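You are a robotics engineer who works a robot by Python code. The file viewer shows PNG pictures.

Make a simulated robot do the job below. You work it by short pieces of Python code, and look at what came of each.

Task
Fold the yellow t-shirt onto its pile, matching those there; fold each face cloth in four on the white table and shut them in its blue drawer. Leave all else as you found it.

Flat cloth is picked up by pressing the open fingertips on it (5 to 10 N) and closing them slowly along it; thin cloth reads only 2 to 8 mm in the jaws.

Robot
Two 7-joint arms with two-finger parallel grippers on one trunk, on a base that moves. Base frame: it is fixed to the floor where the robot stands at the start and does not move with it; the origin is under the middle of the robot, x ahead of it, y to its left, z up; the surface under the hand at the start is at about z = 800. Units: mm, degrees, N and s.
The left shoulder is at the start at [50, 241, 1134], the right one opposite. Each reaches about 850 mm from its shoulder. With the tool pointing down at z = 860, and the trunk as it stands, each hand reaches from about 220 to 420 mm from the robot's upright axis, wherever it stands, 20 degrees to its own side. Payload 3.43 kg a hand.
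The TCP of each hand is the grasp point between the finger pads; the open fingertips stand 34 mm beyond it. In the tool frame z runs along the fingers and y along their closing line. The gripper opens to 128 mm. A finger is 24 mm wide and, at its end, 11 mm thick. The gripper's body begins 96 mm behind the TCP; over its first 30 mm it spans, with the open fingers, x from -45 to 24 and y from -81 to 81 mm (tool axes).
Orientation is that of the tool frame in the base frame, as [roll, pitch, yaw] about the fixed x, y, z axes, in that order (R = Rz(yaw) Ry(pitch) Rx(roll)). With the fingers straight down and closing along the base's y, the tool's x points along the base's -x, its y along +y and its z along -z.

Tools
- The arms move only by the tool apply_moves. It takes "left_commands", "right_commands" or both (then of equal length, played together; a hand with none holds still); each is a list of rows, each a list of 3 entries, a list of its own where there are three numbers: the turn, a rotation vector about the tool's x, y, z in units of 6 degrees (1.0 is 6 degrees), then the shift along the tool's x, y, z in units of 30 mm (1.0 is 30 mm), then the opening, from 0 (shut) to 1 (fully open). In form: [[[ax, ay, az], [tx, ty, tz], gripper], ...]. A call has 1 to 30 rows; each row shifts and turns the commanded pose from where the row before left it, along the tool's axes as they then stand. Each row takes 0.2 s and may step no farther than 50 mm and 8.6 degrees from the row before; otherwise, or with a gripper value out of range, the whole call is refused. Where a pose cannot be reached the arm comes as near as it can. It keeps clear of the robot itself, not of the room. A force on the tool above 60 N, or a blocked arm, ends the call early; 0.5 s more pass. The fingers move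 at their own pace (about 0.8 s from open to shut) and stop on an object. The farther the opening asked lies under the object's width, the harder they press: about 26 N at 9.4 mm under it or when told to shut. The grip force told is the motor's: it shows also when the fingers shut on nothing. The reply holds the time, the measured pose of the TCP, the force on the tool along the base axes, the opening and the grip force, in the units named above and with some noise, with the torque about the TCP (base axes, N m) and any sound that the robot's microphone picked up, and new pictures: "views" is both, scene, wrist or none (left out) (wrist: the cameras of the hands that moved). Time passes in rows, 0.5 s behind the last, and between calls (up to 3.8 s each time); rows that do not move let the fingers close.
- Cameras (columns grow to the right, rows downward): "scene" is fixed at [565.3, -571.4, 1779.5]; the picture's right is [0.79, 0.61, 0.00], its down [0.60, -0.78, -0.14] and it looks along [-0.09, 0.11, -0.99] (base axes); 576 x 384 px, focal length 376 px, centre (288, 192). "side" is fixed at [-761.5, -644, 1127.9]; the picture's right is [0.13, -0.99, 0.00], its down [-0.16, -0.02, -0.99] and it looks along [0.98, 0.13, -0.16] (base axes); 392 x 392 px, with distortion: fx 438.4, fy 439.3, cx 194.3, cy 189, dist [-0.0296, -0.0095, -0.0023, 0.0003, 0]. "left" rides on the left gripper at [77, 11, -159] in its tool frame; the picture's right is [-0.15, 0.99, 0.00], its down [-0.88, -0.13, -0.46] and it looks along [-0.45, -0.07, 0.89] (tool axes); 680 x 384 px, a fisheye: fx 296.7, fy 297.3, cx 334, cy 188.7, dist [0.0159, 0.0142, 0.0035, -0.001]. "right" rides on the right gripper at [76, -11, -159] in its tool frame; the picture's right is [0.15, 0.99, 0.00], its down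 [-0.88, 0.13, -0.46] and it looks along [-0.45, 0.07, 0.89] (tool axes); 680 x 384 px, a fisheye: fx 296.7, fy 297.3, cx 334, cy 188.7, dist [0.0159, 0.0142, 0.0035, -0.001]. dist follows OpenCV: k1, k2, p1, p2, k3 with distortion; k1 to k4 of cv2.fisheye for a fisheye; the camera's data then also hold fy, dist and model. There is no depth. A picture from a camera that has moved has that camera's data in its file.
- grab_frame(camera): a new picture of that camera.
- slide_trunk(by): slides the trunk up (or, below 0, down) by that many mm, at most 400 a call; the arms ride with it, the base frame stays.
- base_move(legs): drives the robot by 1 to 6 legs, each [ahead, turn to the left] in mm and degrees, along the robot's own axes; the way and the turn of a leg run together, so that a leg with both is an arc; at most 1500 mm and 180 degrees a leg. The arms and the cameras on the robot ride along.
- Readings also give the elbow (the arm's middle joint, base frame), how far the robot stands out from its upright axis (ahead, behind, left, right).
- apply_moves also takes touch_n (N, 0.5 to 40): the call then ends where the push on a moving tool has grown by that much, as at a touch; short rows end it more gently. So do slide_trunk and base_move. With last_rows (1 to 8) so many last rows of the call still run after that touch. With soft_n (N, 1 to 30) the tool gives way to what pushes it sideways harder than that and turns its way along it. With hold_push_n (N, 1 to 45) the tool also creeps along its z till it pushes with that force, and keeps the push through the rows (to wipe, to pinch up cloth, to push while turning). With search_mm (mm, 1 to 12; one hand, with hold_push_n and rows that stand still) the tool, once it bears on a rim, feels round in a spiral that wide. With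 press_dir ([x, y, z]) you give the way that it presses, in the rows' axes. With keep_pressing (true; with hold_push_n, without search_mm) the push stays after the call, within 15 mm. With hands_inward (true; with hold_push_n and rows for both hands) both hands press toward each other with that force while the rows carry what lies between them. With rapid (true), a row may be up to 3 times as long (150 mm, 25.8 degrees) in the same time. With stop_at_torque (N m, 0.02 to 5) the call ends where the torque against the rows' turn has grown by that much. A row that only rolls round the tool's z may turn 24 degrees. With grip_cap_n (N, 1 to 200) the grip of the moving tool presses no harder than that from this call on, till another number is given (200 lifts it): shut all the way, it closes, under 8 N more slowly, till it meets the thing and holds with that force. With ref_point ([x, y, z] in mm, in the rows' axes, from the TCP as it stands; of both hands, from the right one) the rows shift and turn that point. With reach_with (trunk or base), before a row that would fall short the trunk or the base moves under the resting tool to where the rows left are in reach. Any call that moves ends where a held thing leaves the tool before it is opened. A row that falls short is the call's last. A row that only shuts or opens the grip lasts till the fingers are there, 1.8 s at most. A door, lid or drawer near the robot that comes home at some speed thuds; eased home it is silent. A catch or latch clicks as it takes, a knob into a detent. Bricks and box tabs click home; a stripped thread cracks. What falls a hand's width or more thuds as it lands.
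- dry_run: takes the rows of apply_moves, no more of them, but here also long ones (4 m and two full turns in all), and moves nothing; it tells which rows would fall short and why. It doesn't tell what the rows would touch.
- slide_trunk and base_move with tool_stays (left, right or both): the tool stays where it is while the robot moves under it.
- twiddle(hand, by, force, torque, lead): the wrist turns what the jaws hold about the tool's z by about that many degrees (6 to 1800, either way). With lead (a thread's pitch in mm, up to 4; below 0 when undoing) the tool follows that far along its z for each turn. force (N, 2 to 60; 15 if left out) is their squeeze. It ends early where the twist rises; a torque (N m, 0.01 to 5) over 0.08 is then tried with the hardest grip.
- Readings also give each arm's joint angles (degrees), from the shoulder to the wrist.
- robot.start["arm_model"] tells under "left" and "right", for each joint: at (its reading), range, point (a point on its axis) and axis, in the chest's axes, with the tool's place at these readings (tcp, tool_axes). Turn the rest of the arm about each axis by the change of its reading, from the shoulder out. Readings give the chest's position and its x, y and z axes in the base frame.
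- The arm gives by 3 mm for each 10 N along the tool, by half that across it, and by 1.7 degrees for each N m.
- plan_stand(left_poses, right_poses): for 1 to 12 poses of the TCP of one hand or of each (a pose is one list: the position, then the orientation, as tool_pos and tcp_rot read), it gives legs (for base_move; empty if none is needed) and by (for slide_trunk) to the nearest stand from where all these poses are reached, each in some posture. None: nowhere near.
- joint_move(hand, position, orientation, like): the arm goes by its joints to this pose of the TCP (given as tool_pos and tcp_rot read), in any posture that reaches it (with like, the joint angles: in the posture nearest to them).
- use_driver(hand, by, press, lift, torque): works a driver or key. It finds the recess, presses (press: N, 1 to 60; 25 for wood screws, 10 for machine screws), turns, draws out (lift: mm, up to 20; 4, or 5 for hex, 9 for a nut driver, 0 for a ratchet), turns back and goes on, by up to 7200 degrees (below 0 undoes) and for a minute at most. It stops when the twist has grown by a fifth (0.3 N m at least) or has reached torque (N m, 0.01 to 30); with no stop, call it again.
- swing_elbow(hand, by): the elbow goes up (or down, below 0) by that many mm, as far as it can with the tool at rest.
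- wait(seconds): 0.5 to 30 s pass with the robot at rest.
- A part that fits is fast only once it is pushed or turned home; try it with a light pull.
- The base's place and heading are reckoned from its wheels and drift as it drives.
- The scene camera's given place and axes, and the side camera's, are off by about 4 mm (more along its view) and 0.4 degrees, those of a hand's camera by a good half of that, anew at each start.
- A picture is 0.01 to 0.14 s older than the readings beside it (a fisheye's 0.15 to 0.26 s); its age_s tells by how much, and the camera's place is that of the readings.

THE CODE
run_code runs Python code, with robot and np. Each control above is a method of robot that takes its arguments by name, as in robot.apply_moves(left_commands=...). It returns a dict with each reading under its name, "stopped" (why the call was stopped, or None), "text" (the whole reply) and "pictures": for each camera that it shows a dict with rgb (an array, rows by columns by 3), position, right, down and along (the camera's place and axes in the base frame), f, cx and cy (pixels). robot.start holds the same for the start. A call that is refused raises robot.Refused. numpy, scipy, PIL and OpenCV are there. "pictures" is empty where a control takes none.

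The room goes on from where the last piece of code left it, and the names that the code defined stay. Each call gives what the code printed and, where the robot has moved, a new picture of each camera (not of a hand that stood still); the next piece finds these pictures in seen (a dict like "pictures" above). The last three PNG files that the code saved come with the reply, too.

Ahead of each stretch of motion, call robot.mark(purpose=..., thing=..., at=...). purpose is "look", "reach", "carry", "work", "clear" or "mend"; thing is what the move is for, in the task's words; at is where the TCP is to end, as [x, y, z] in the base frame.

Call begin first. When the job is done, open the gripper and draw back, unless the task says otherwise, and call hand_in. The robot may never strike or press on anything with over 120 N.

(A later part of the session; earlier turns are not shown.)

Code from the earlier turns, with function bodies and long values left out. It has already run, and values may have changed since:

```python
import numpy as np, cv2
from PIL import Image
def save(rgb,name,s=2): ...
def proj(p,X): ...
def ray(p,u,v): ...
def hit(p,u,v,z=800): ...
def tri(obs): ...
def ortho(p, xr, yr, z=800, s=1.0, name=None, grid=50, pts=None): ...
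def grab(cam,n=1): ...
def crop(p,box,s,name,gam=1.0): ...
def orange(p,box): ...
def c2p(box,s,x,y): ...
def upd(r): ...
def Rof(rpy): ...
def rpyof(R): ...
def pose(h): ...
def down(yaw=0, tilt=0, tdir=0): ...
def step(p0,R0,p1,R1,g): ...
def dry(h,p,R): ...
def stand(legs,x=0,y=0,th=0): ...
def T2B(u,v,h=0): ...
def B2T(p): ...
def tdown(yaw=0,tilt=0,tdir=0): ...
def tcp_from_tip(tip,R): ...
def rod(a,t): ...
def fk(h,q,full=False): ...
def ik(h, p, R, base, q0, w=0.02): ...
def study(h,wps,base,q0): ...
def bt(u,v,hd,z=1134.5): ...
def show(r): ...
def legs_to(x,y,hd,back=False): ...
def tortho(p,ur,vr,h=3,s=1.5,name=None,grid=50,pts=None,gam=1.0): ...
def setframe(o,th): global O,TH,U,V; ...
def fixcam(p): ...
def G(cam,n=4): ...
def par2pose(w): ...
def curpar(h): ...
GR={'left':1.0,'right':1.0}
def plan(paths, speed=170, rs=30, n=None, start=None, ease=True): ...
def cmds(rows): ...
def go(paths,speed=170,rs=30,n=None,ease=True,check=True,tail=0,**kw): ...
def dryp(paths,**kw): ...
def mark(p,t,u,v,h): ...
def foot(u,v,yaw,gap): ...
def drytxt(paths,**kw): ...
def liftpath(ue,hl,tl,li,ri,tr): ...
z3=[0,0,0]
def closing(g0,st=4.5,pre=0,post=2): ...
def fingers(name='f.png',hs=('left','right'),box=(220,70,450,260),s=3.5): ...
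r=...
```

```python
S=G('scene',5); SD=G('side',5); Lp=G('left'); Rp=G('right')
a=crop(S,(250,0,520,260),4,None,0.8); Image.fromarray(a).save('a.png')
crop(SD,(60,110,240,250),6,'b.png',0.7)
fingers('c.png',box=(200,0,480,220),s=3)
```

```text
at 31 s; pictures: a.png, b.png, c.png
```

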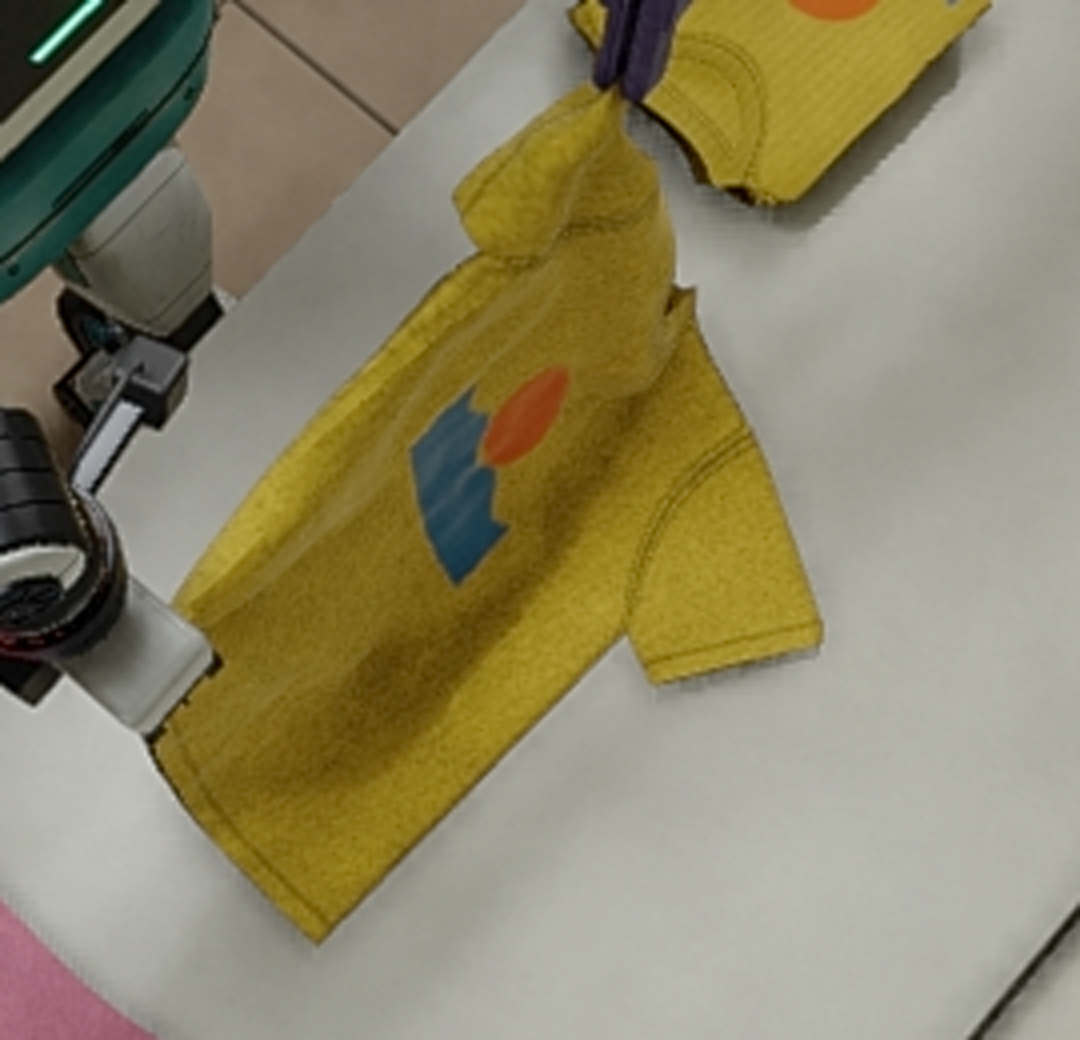

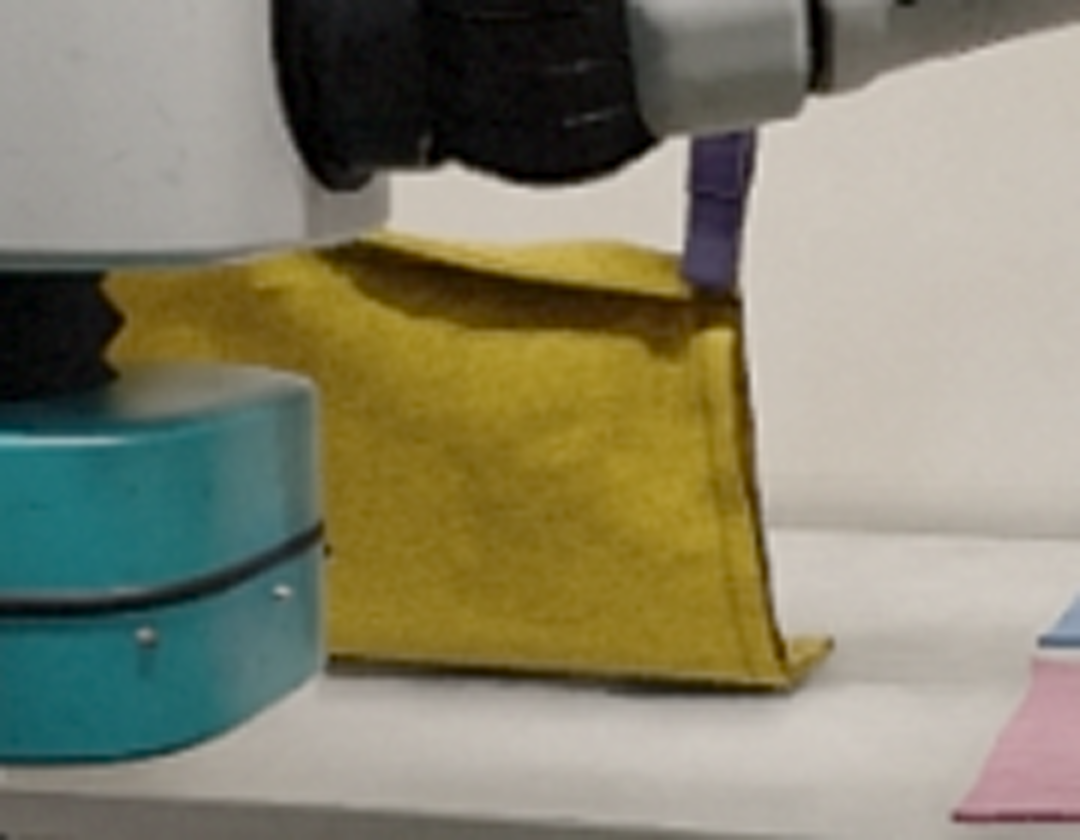

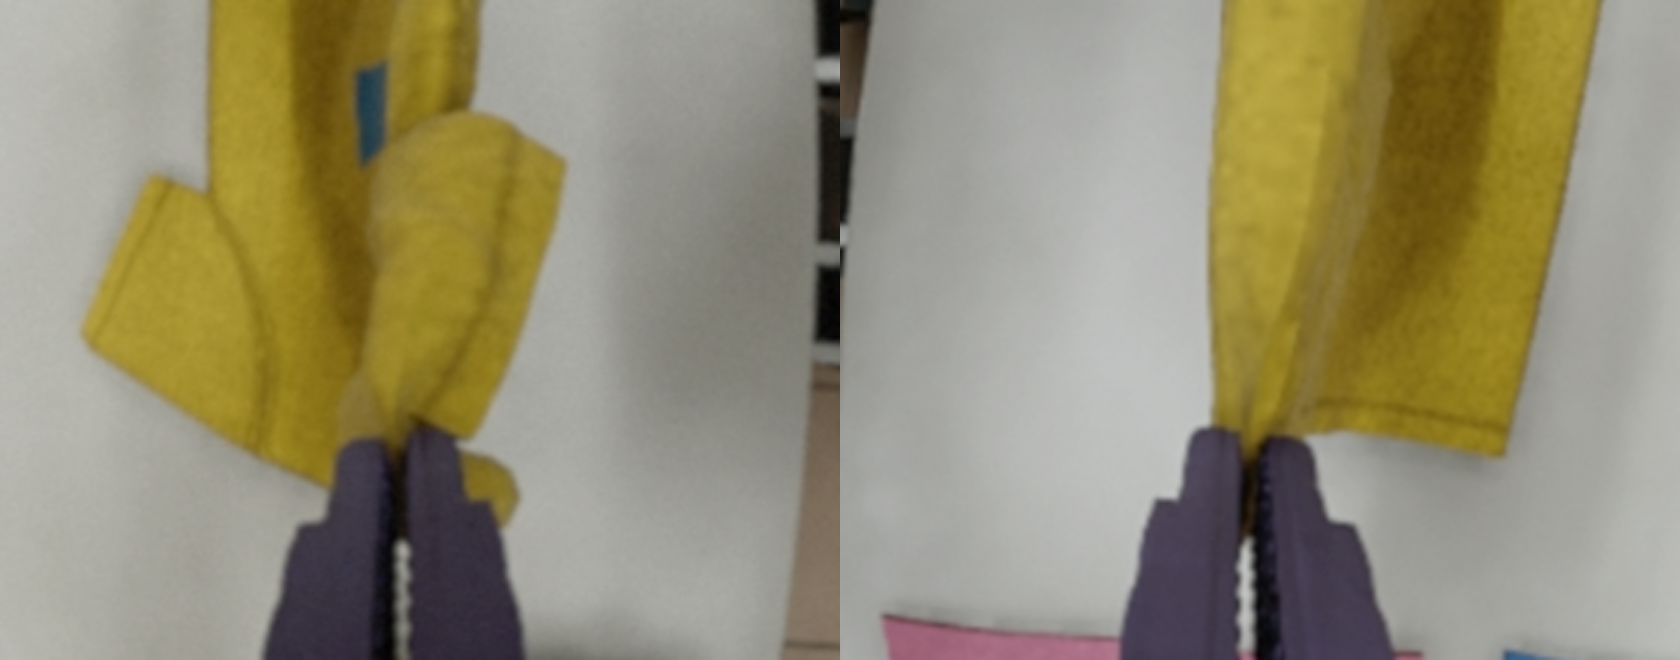

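```python
mark('work','yellow t-shirt',28,-62,515)
r=go({'left':[(110,-64,440,92,34,-15,0),(28,-60,515,90,48,-18,0)],
      'right':[(112,-431,368,-90,28,15,0),(28,-430,445,-90,40,18,0)]},speed=110)
S=G('scene',5); SD=G('side',5)
crop(S,(200,0,470,220),4,'a.png',0.8)
crop(SD,(30,40,240,260),5,'b.png',0.7)
```

```text
rows 15
left tip(u,v,h) [ 28.1 -59.7 514.6] rot [-130.6, -15.9, -102.6] F [-4.4, 1.2, -1.2] w 3.9 g 25.9 q [154.  50. -57. 118. -54. 106.  -1.]
right tip(u,v,h) [  28.9 -430.   444.4] rot [138.9, -16.4, 91.5] F [0.5, -1.1, -2.4] w 4.5 g 4.8 q [145.  68. -55. 127. -47. 107. -10.]
t 34.7 stopped None base [101.8, -206.1, -5.2] chest [99.3, -206.1, 1135.1]
  | left joints allow a turn about the tool's z of: [170.0, -180.0] | right joints allow a turn about the tool's z of: [180.0, -170.0]
at 38 s; pictures: scene, right, left, side, a.png, b.png
```

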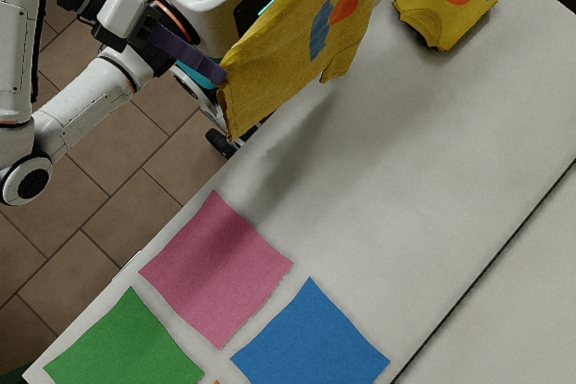

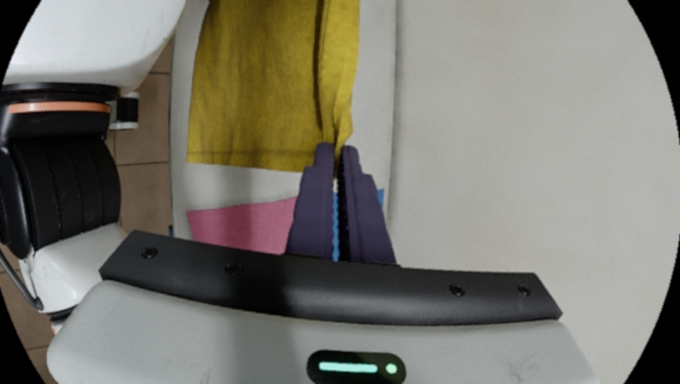

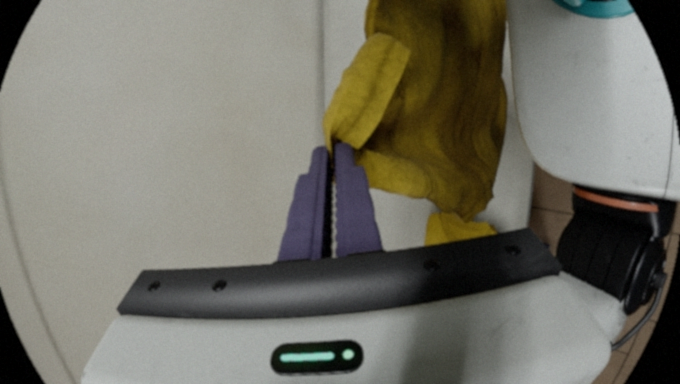

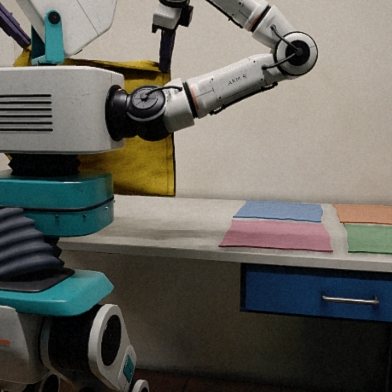

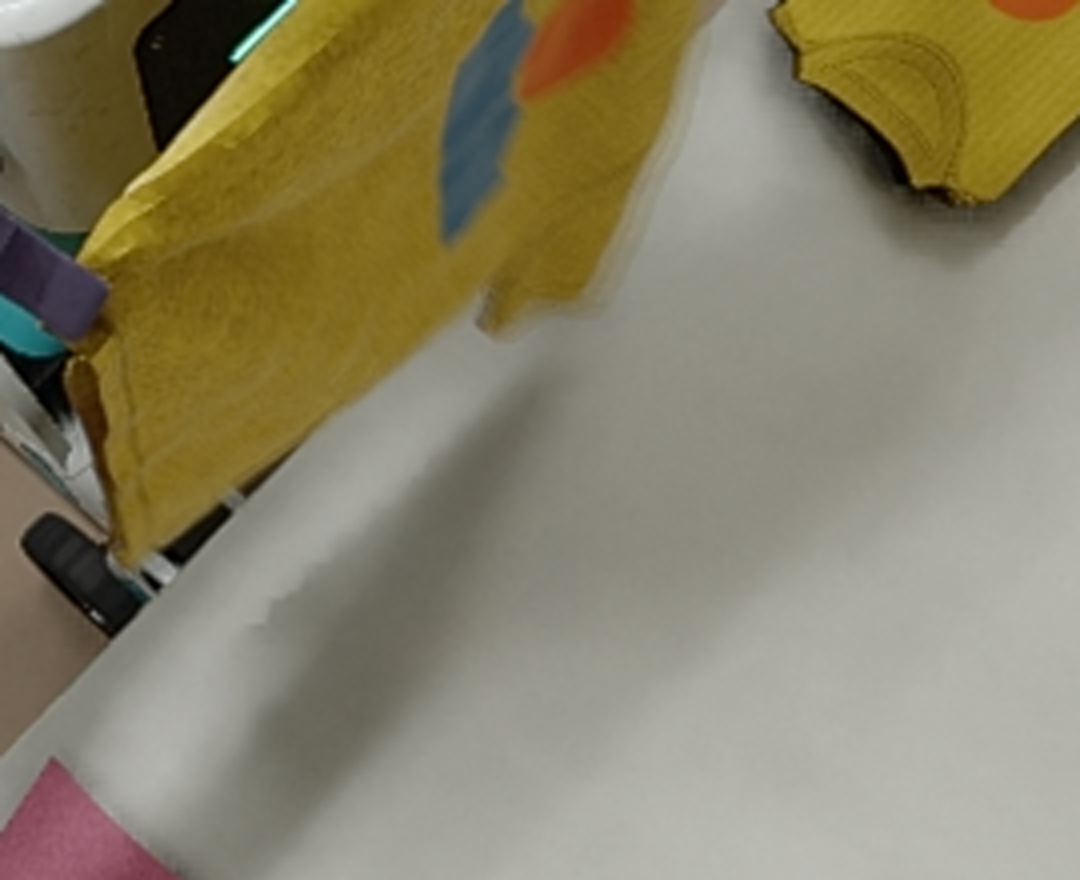

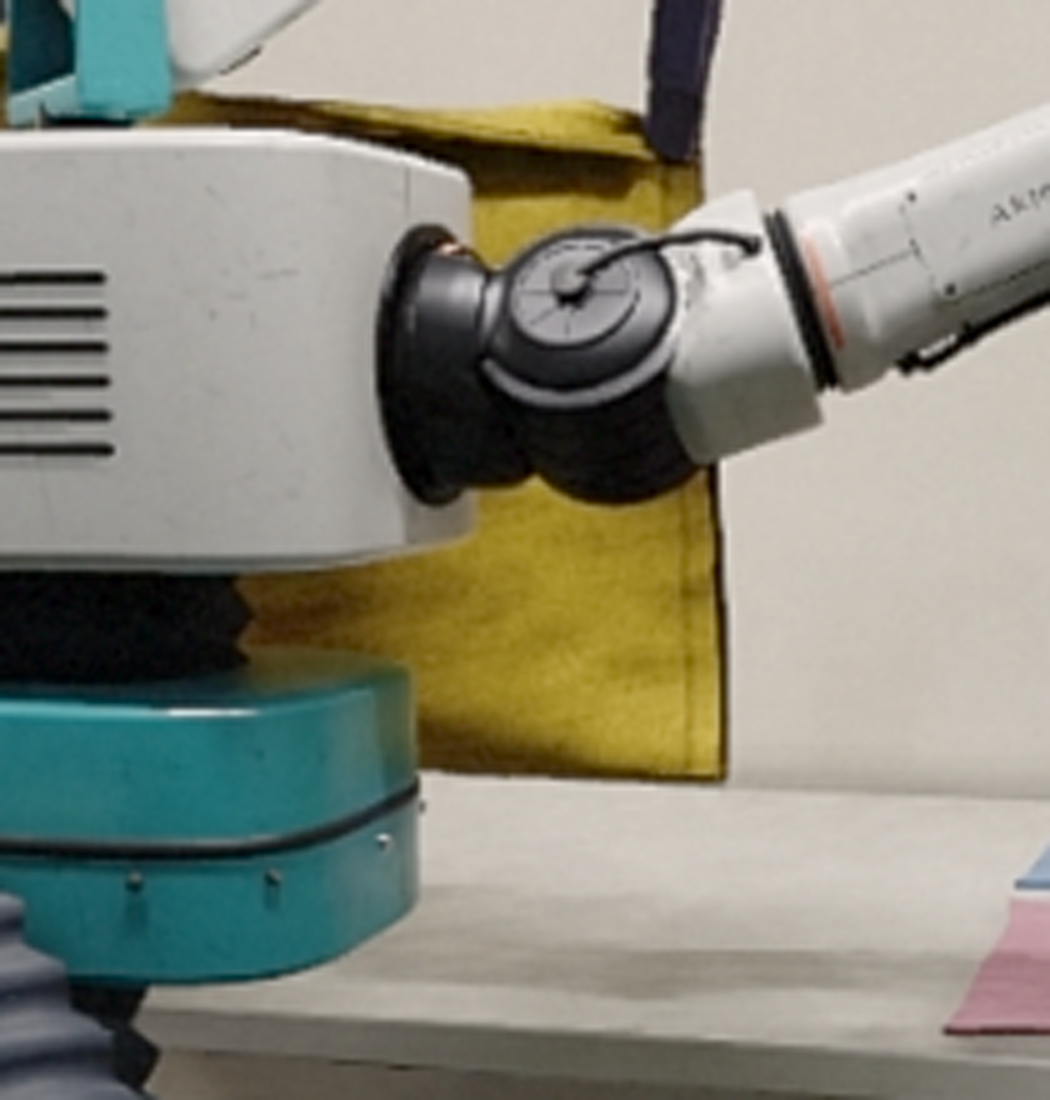

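```python
S=G('scene',3); SD=G('side',3); Lp=G('left'); Rp=G('right')
crop(S,(200,0,440,160),5,'a.png',0.8)
crop(Lp,(300,0,560,260),4,'b.png',0.6)
print(B2T(tri([(S,*c2p((200,0),4,125,568)),(SD,*c2p((30,40),5,725,778)),(Rp,188,161)])[0]))
for h in (0,10,20,30): print(h,B2T(hit(S,*c2p((200,0),4,590,302),800+h)),B2T(hit(S,*c2p((200,0),4,497,338),850+h)))
```

```text
[   8.42755287 -457.87706936  129.44743657]
0 [ 78.07702563 -95.23783861   0.        ] [  59.67804612 -178.05371687   50.        ]
10 [ 80.07010154 -99.88020531  10.        ] [  61.9762792 -182.0548351   60.       ]
20 [  82.06317745 -104.52257201   20.        ] [  64.27451228 -186.05595333   70.        ]
30 [  84.05625336 -109.1649387    30.        ] [  66.57274536 -190.05707157   80.        ]
at 38 s; pictures: a.png, b.png
```

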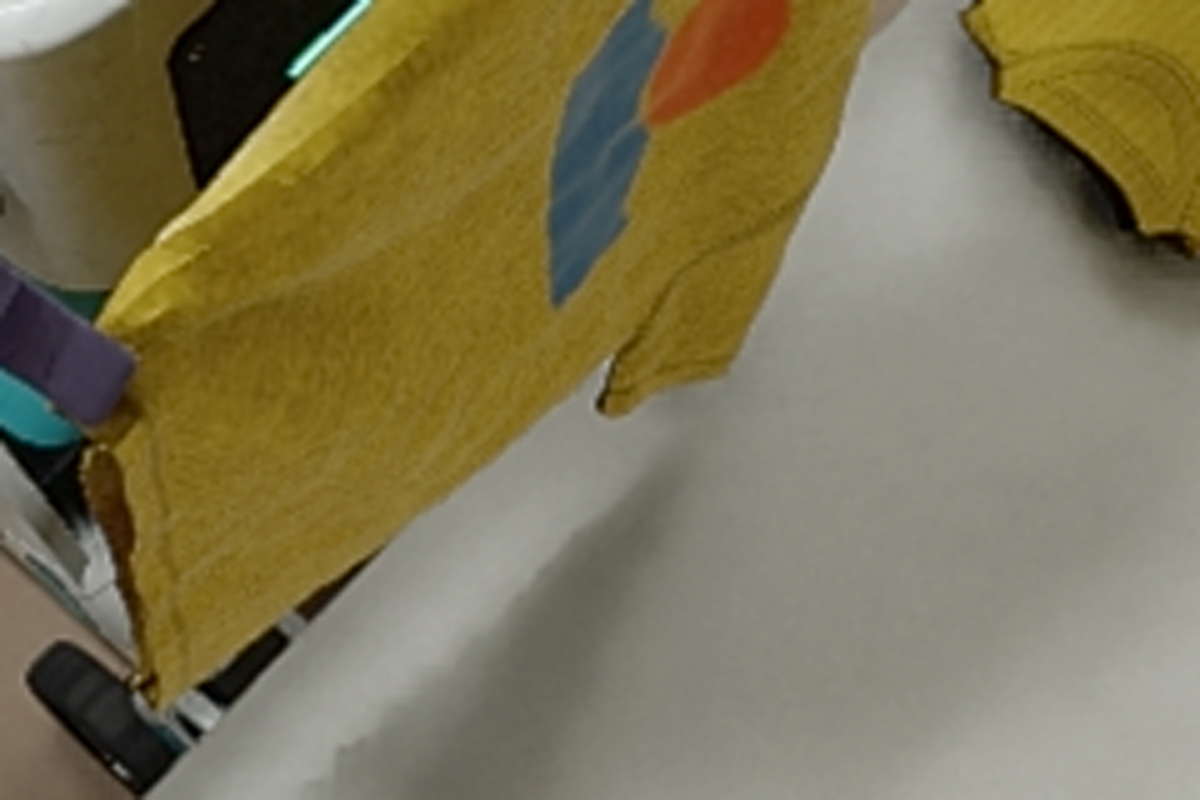

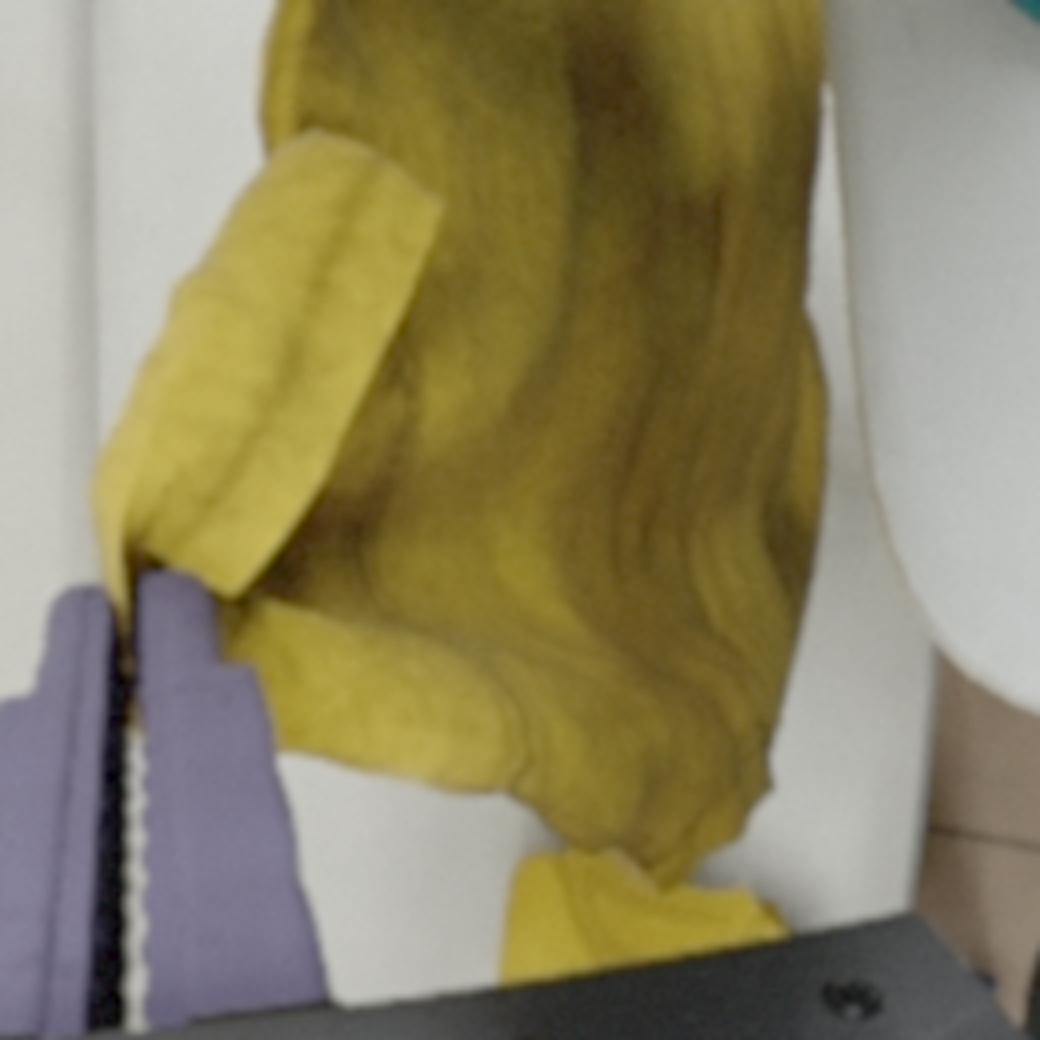

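```python
for ul,hl,tl,li,ur,tr,ri in [(-20,515,48,25,15,38,22),(-50,515,45,32,0,36,28),(-60,510,40,40,0,36,28),(-60,510,30,45,-10,30,35),(-60,510,50,40,-10,40,35)]:
    print((ul,hl,tl,li,ur,tr,ri),drytxt({'left':[(ul,-58,hl,90,tl,-li,0),(ul+5,-58,hl-50,90,tl-8,-li,0),(70,-58,420,90,30,-25,0),(250,-58,280,90,25,-10,0)],
       'right':[(ur,-424,445,-90,tr,ri,0),(ur+5,-424,395,-90,tr-8,ri,0),(70,-428,350,-90,25,20,0),(200,-428,210,-90,15,8,0)]}))
```

```text
(-20, 515, 48, 25, 15, 38, 22) every row is in reach
(-50, 515, 45, 32, 0, 36, 28) every row is in reach
(-60, 510, 40, 40, 0, 36, 28) every row is in reach
(-60, 510, 30, 45, -10, 30, 35) every row is in reach
(-60, 510, 50, 40, -10, 40, 35) every row is in reach
at 38 s; pictures: scene, side
```

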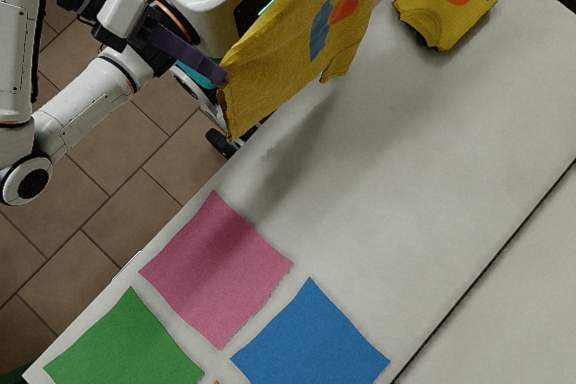

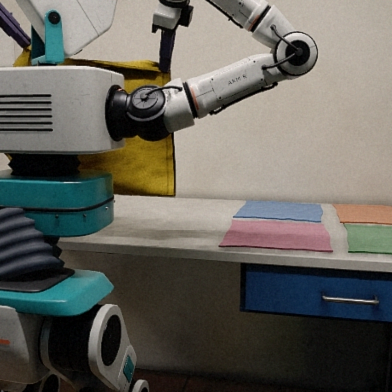

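```python
mark('work','yellow t-shirt',-55,-60,512)
r=go({'left':[(-55,-60,512,90,40,-34,0)],'right':[(-8,-427,442,-90,34,28,0)]},speed=70)
S=G('scene',2); Lp=G('left',2)
crop(S,(180,0,420,160),5,'a.png',0.8)
```

```text
rows 8
left tip(u,v,h) [-55.1 -60.2 512. ] rot [-135.2, -30.9, -107.4] F [-4.3, 1.4, -1.1] w 3.9 g 25.8 q [157.  60. -50. 118. -38. 101.   7.]
right tip(u,v,h) [  -8.3 -426.5  442.7] rot [143.4, -26.5, 93.8] F [-0.5, 0.6, -1.4] w 4.5 g 4.7 q [143.  75. -52. 125. -37. 104.  -9.]
t 39.6 stopped None base [101.8, -206.1, -5.2] chest [99.2, -206.2, 1134.7]
  | left joints allow a turn about the tool's z of: [190.0, -170.0] | right joints allow a turn about the tool's z of: [180.0, -170.0]
at 41 s; pictures: scene, right, left, side, a.png
```

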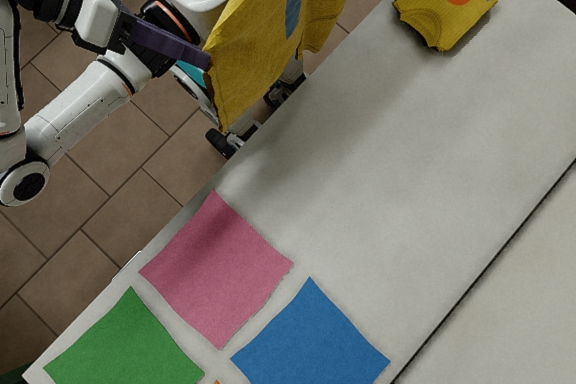

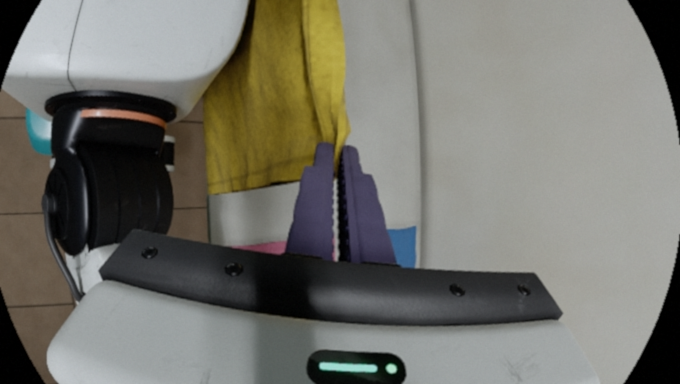

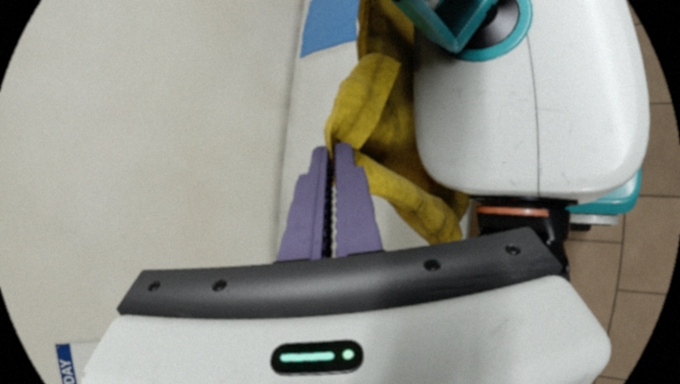

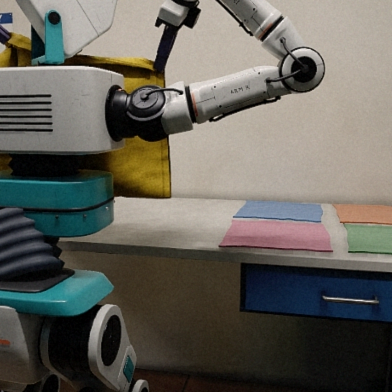

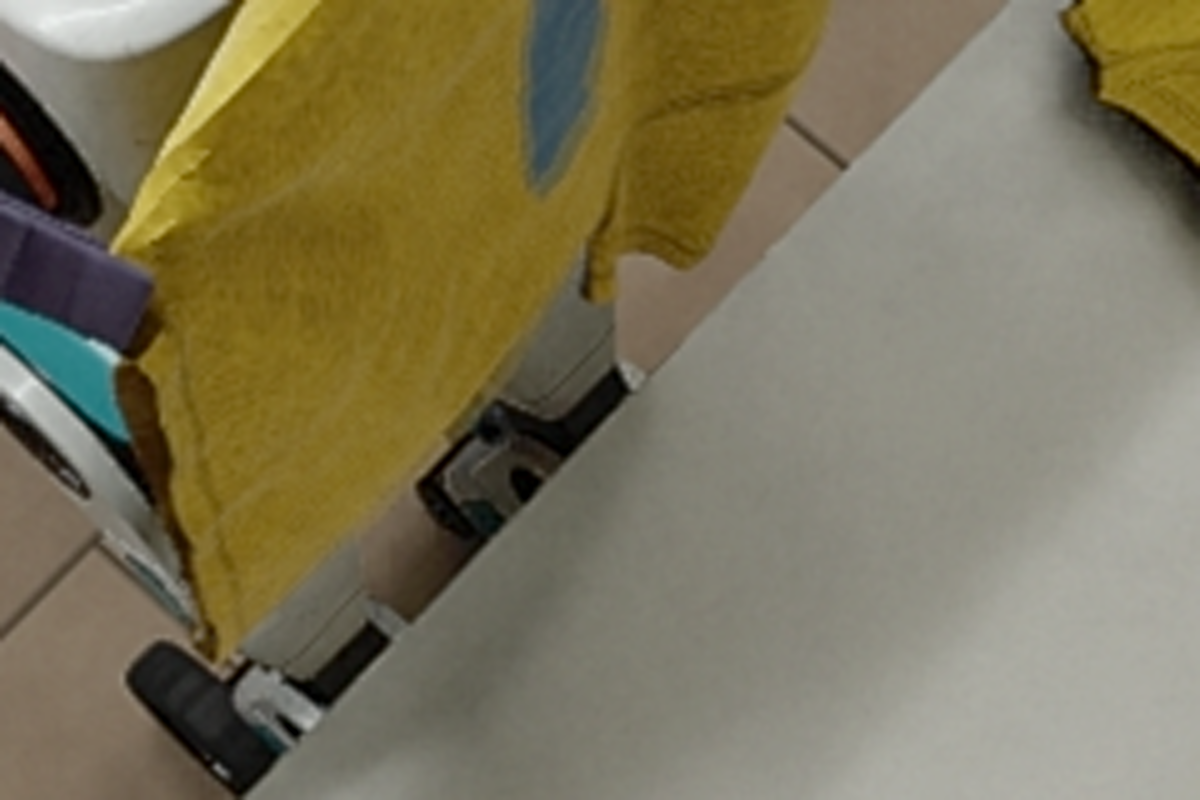

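```python
mark('work','yellow t-shirt',400,-55,140)
pth={'left':[(-40,-45,455,90,28,-34,0),(50,-35,385,90,18,-25,0),(210,-42,275,90,15,-12,0),(400,-55,140,90,20,-5,0)],
     'right':[(-10,-412,380,-90,22,30,0),(45,-403,308,-90,14,24,0),(185,-409,196,-90,10,12,0),(362,-420,62,-90,15,5,0)]}
r=go(pth,speed=140)
if r:
    S=G('scene',4); tortho(S,(-80,620),(-600,200),3,1.8,'a.png')
```

```text
rows 24
left tip(u,v,h) [400.2 -56.5 139.5] rot [-160.3, -4.8, -95.9] F [-2.0, 0.6, -1.2] w 3.9 g 26.0 q [ 98.  35. -92.  85. -96.  77. -38.]
right tip(u,v,h) [ 363.1 -421.1   62.2] rot [164.9, -4.9, 85.6] F [-1.4, -2.8, -1.6] w 4.5 g 4.7 q [ 92.  43. -96.  91. -97.  72. -40.]
t 46.6 stopped None base [101.8, -206.1, -5.2] chest [99.2, -206.1, 1135.0]
  | left joints allow a turn about the tool's z of: [130.0, -210.0] | right joints allow a turn about the tool's z of: [210.0, -130.0]
at 47 s; pictures: scene, right, left, side, a.png
```

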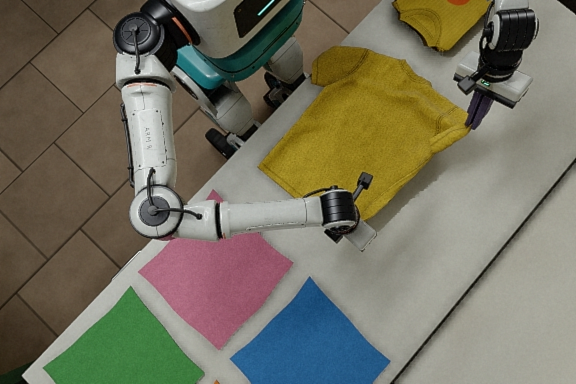

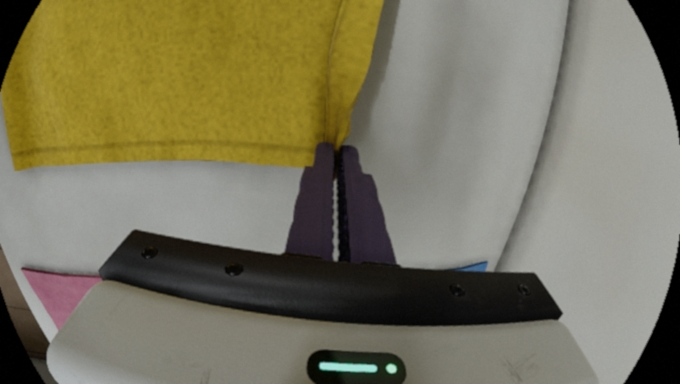

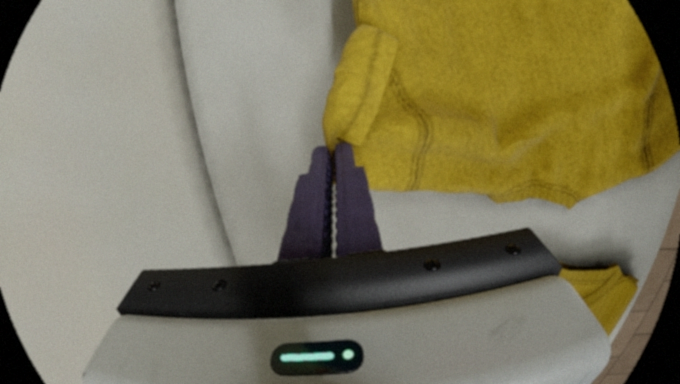

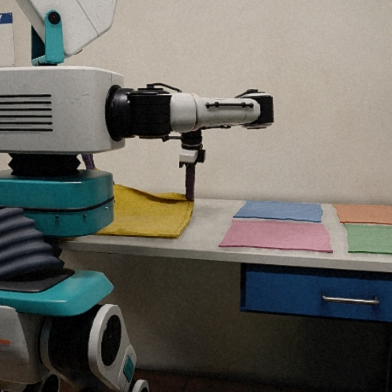

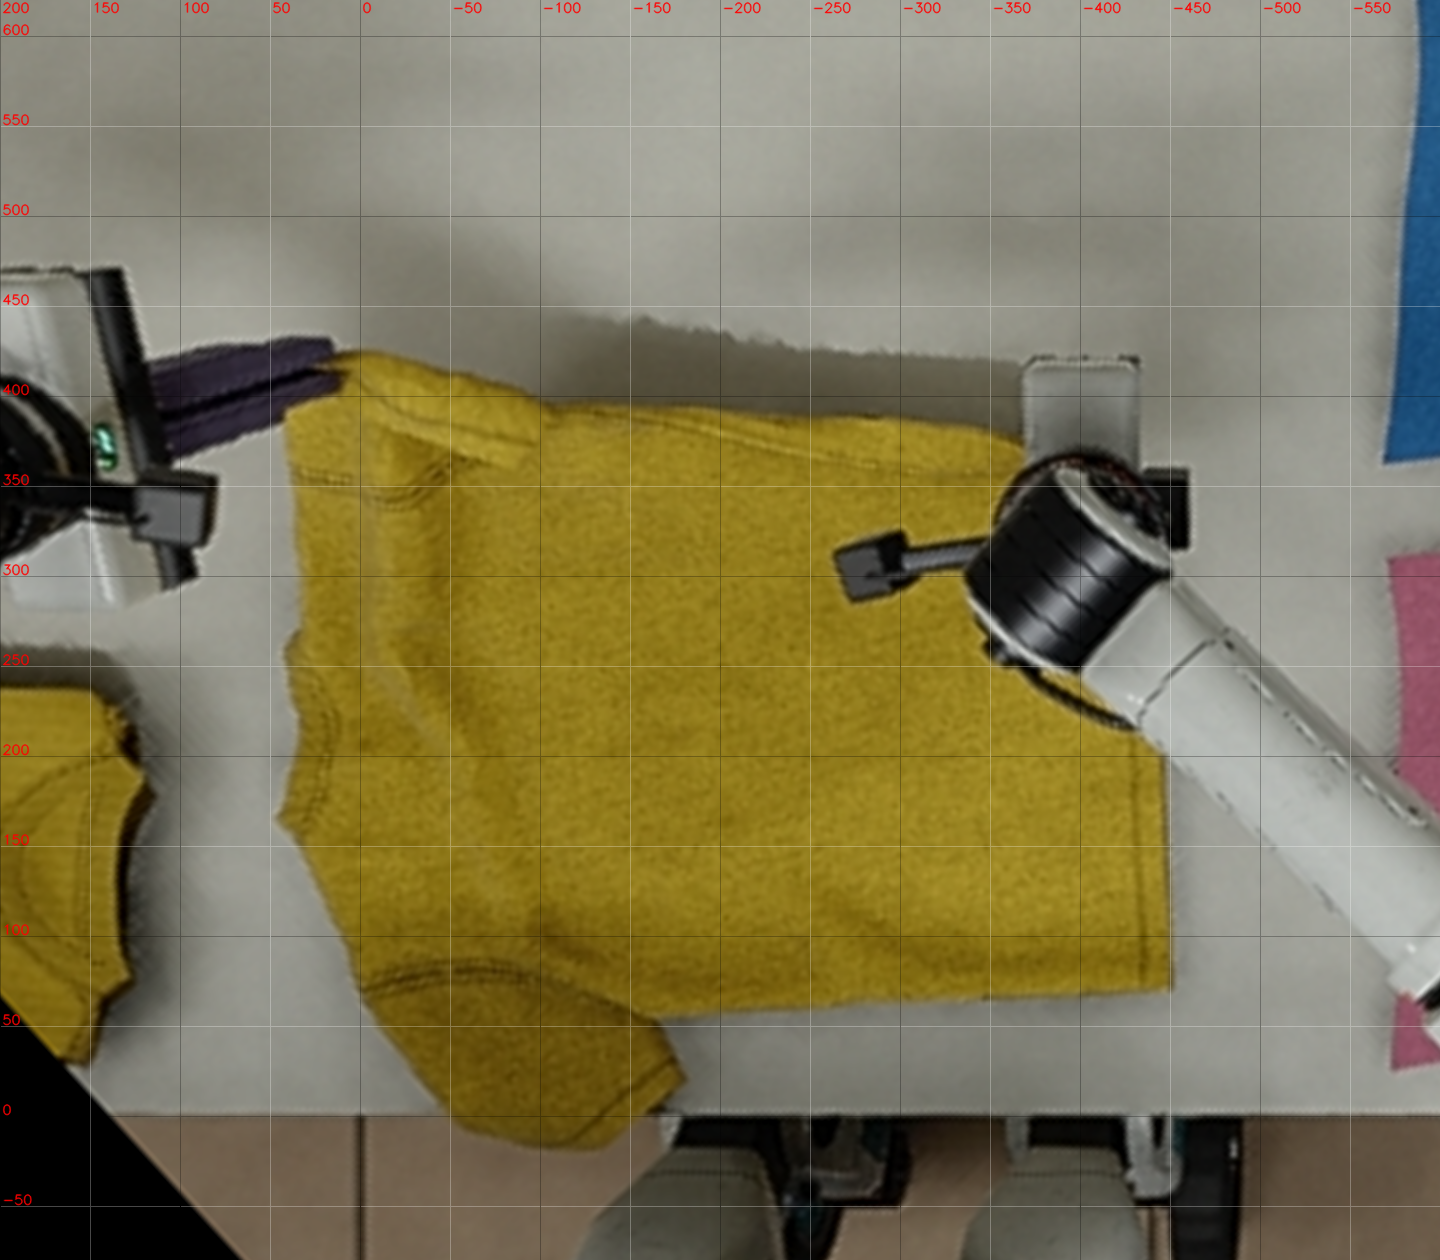

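```python
mark('work','yellow t-shirt',530,-66,25)
pth={'left':[(475,-60,70,88,24,-2,0),(532,-66,25,85,30,0,0)],
     'right':[(380,-420,35,-92,15,3,0),(395,-418,20,-95,15,0,0)]}
r=go(pth,speed=110)
if r:
    S=G('scene',4); tortho(S,(-80,620),(-600,200),3,1.8,'a.png')
```

```text
rows 10
left tip(u,v,h) [532.5 -66.1  25.6] rot [-149.6, 2.4, -99.0] F [-3.0, 1.5, -0.9] w 3.9 g 25.8 q [  85.   16.  -98.   51. -109.   57.  -51.]
right tip(u,v,h) [ 394.9 -417.6   20.4] rot [165.0, -1.2, 80.9] F [-1.6, -1.7, -1.0] w 4.5 g 4.8 q [  89.   35.  -98.   81. -101.   71.  -37.]
t 49.3 stopped None base [101.8, -206.1, -5.2] chest [99.2, -206.1, 1135.0]
  | left joints allow a turn about the tool's z of: [120.0, -230.0] | right joints allow a turn about the tool's z of: [210.0, -130.0]
at 49 s; pictures: scene, right, left, side, a.png
```

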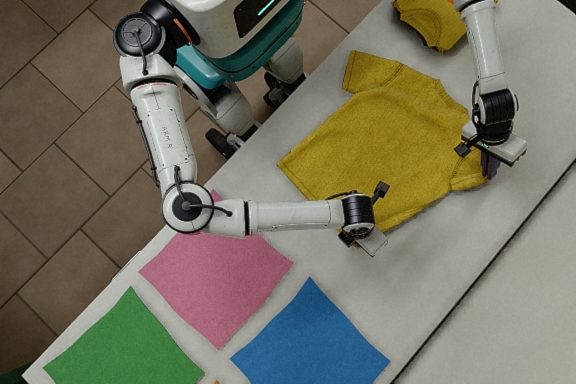

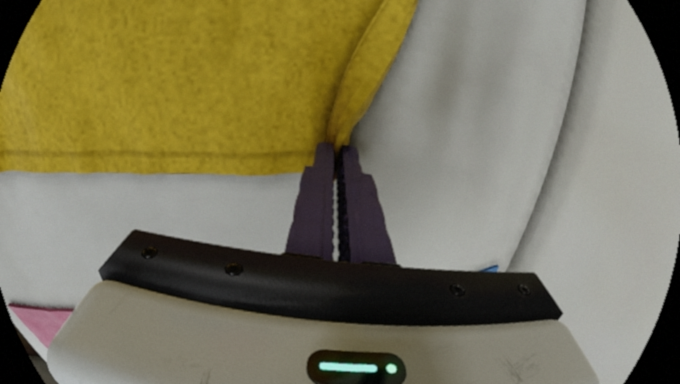

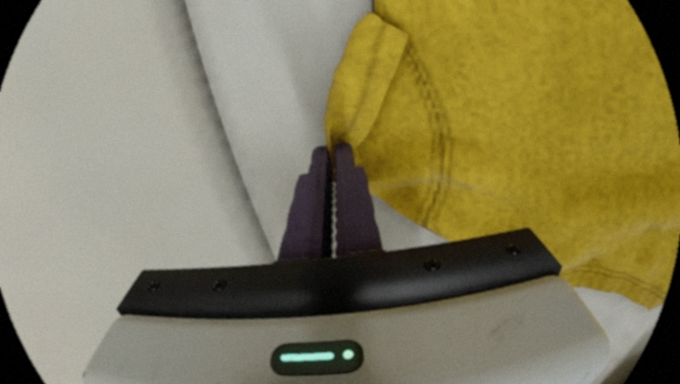

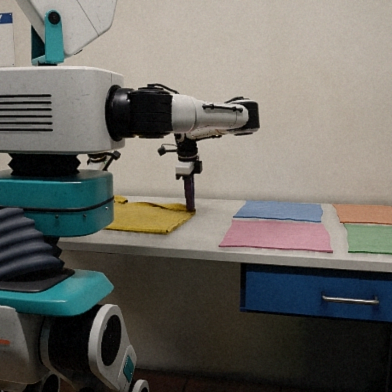

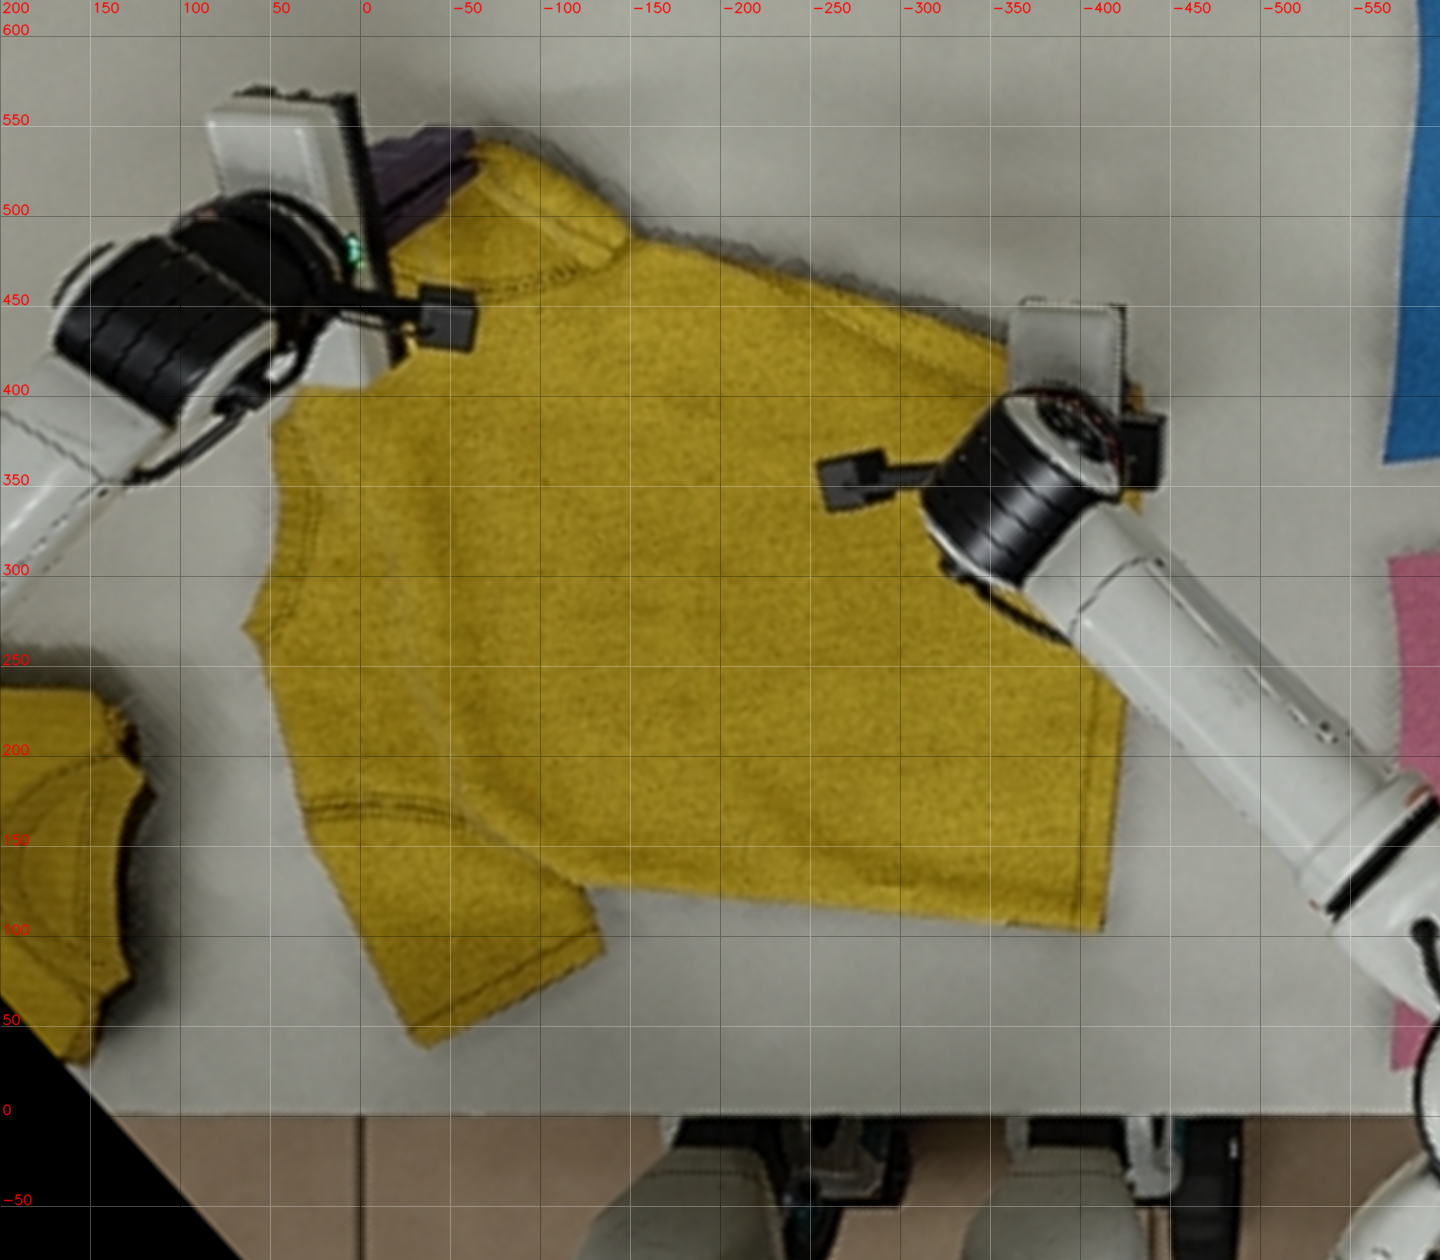

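```python
class Fr:
    def __init__(s,o,ang): s.o=np.array(o,float); s.ang=ang; t=np.radians(ang); s.a=np.array([np.cos(t),-np.sin(t)]); s.b=np.array([np.sin(t),np.cos(t)])
    def __call__(s,a,b): return tuple(s.o+a*s.a+b*s.b)
    def inv(s,u,v): d=np.array([u,v])-s.o; return np.round([d@s.a,d@s.b],1)
SH=Fr((284.7,-429.6),5.2)
mark('work','yellow t-shirt',*SH(-28,385),14)
pth={'left':[(*SH(180,385),88,88,22,0,0),(*SH(95,385),122,92,10,0,0),(*SH(10,385),88,97,2,0,0),(*SH(-28,385),16,100,0,0,0)],
     'right':[(*SH(106,19),38,-95,10,0,0),(*SH(88,18),44,-95,5,0,0),(*SH(68,18),34,-95,0,0,0),(*SH(58,18),14,-95,0,0,0)]}
r=go(pth,speed=130)
if r:
    S=G('scene',4); tortho(S,(-20,520),(-520,150),5,2.2,'a.png',pts=[SH(94,b) for b in range(0,500,50)])
```

```text
rows 15
left tip(u,v,h) [291.1 -43.8  17.1] rot [179.6, 0.0, -85.0] F [-1.6, 0.8, 0.4] w 3.6 g 26.0 q [ 89.  35. -96.  90. -91.  83. -25.]
right tip(u,v,h) [ 344.2 -416.7   13.5] rot [180.0, 0.0, 79.9] F [-0.5, -2.2, 0.5] w 4.2 g 4.4 q [ 89.  32. -98.  74. -88.  82. -42.]
t 52.8 stopped None base [101.8, -206.1, -5.2] chest [99.2, -206.1, 1133.7]
  | left joints allow a turn about the tool's z of: [140.0, -190.0] | right joints allow a turn about the tool's z of: [210.0, -130.0]
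at 55 s; pictures: scene, right, left, side, a.png
```

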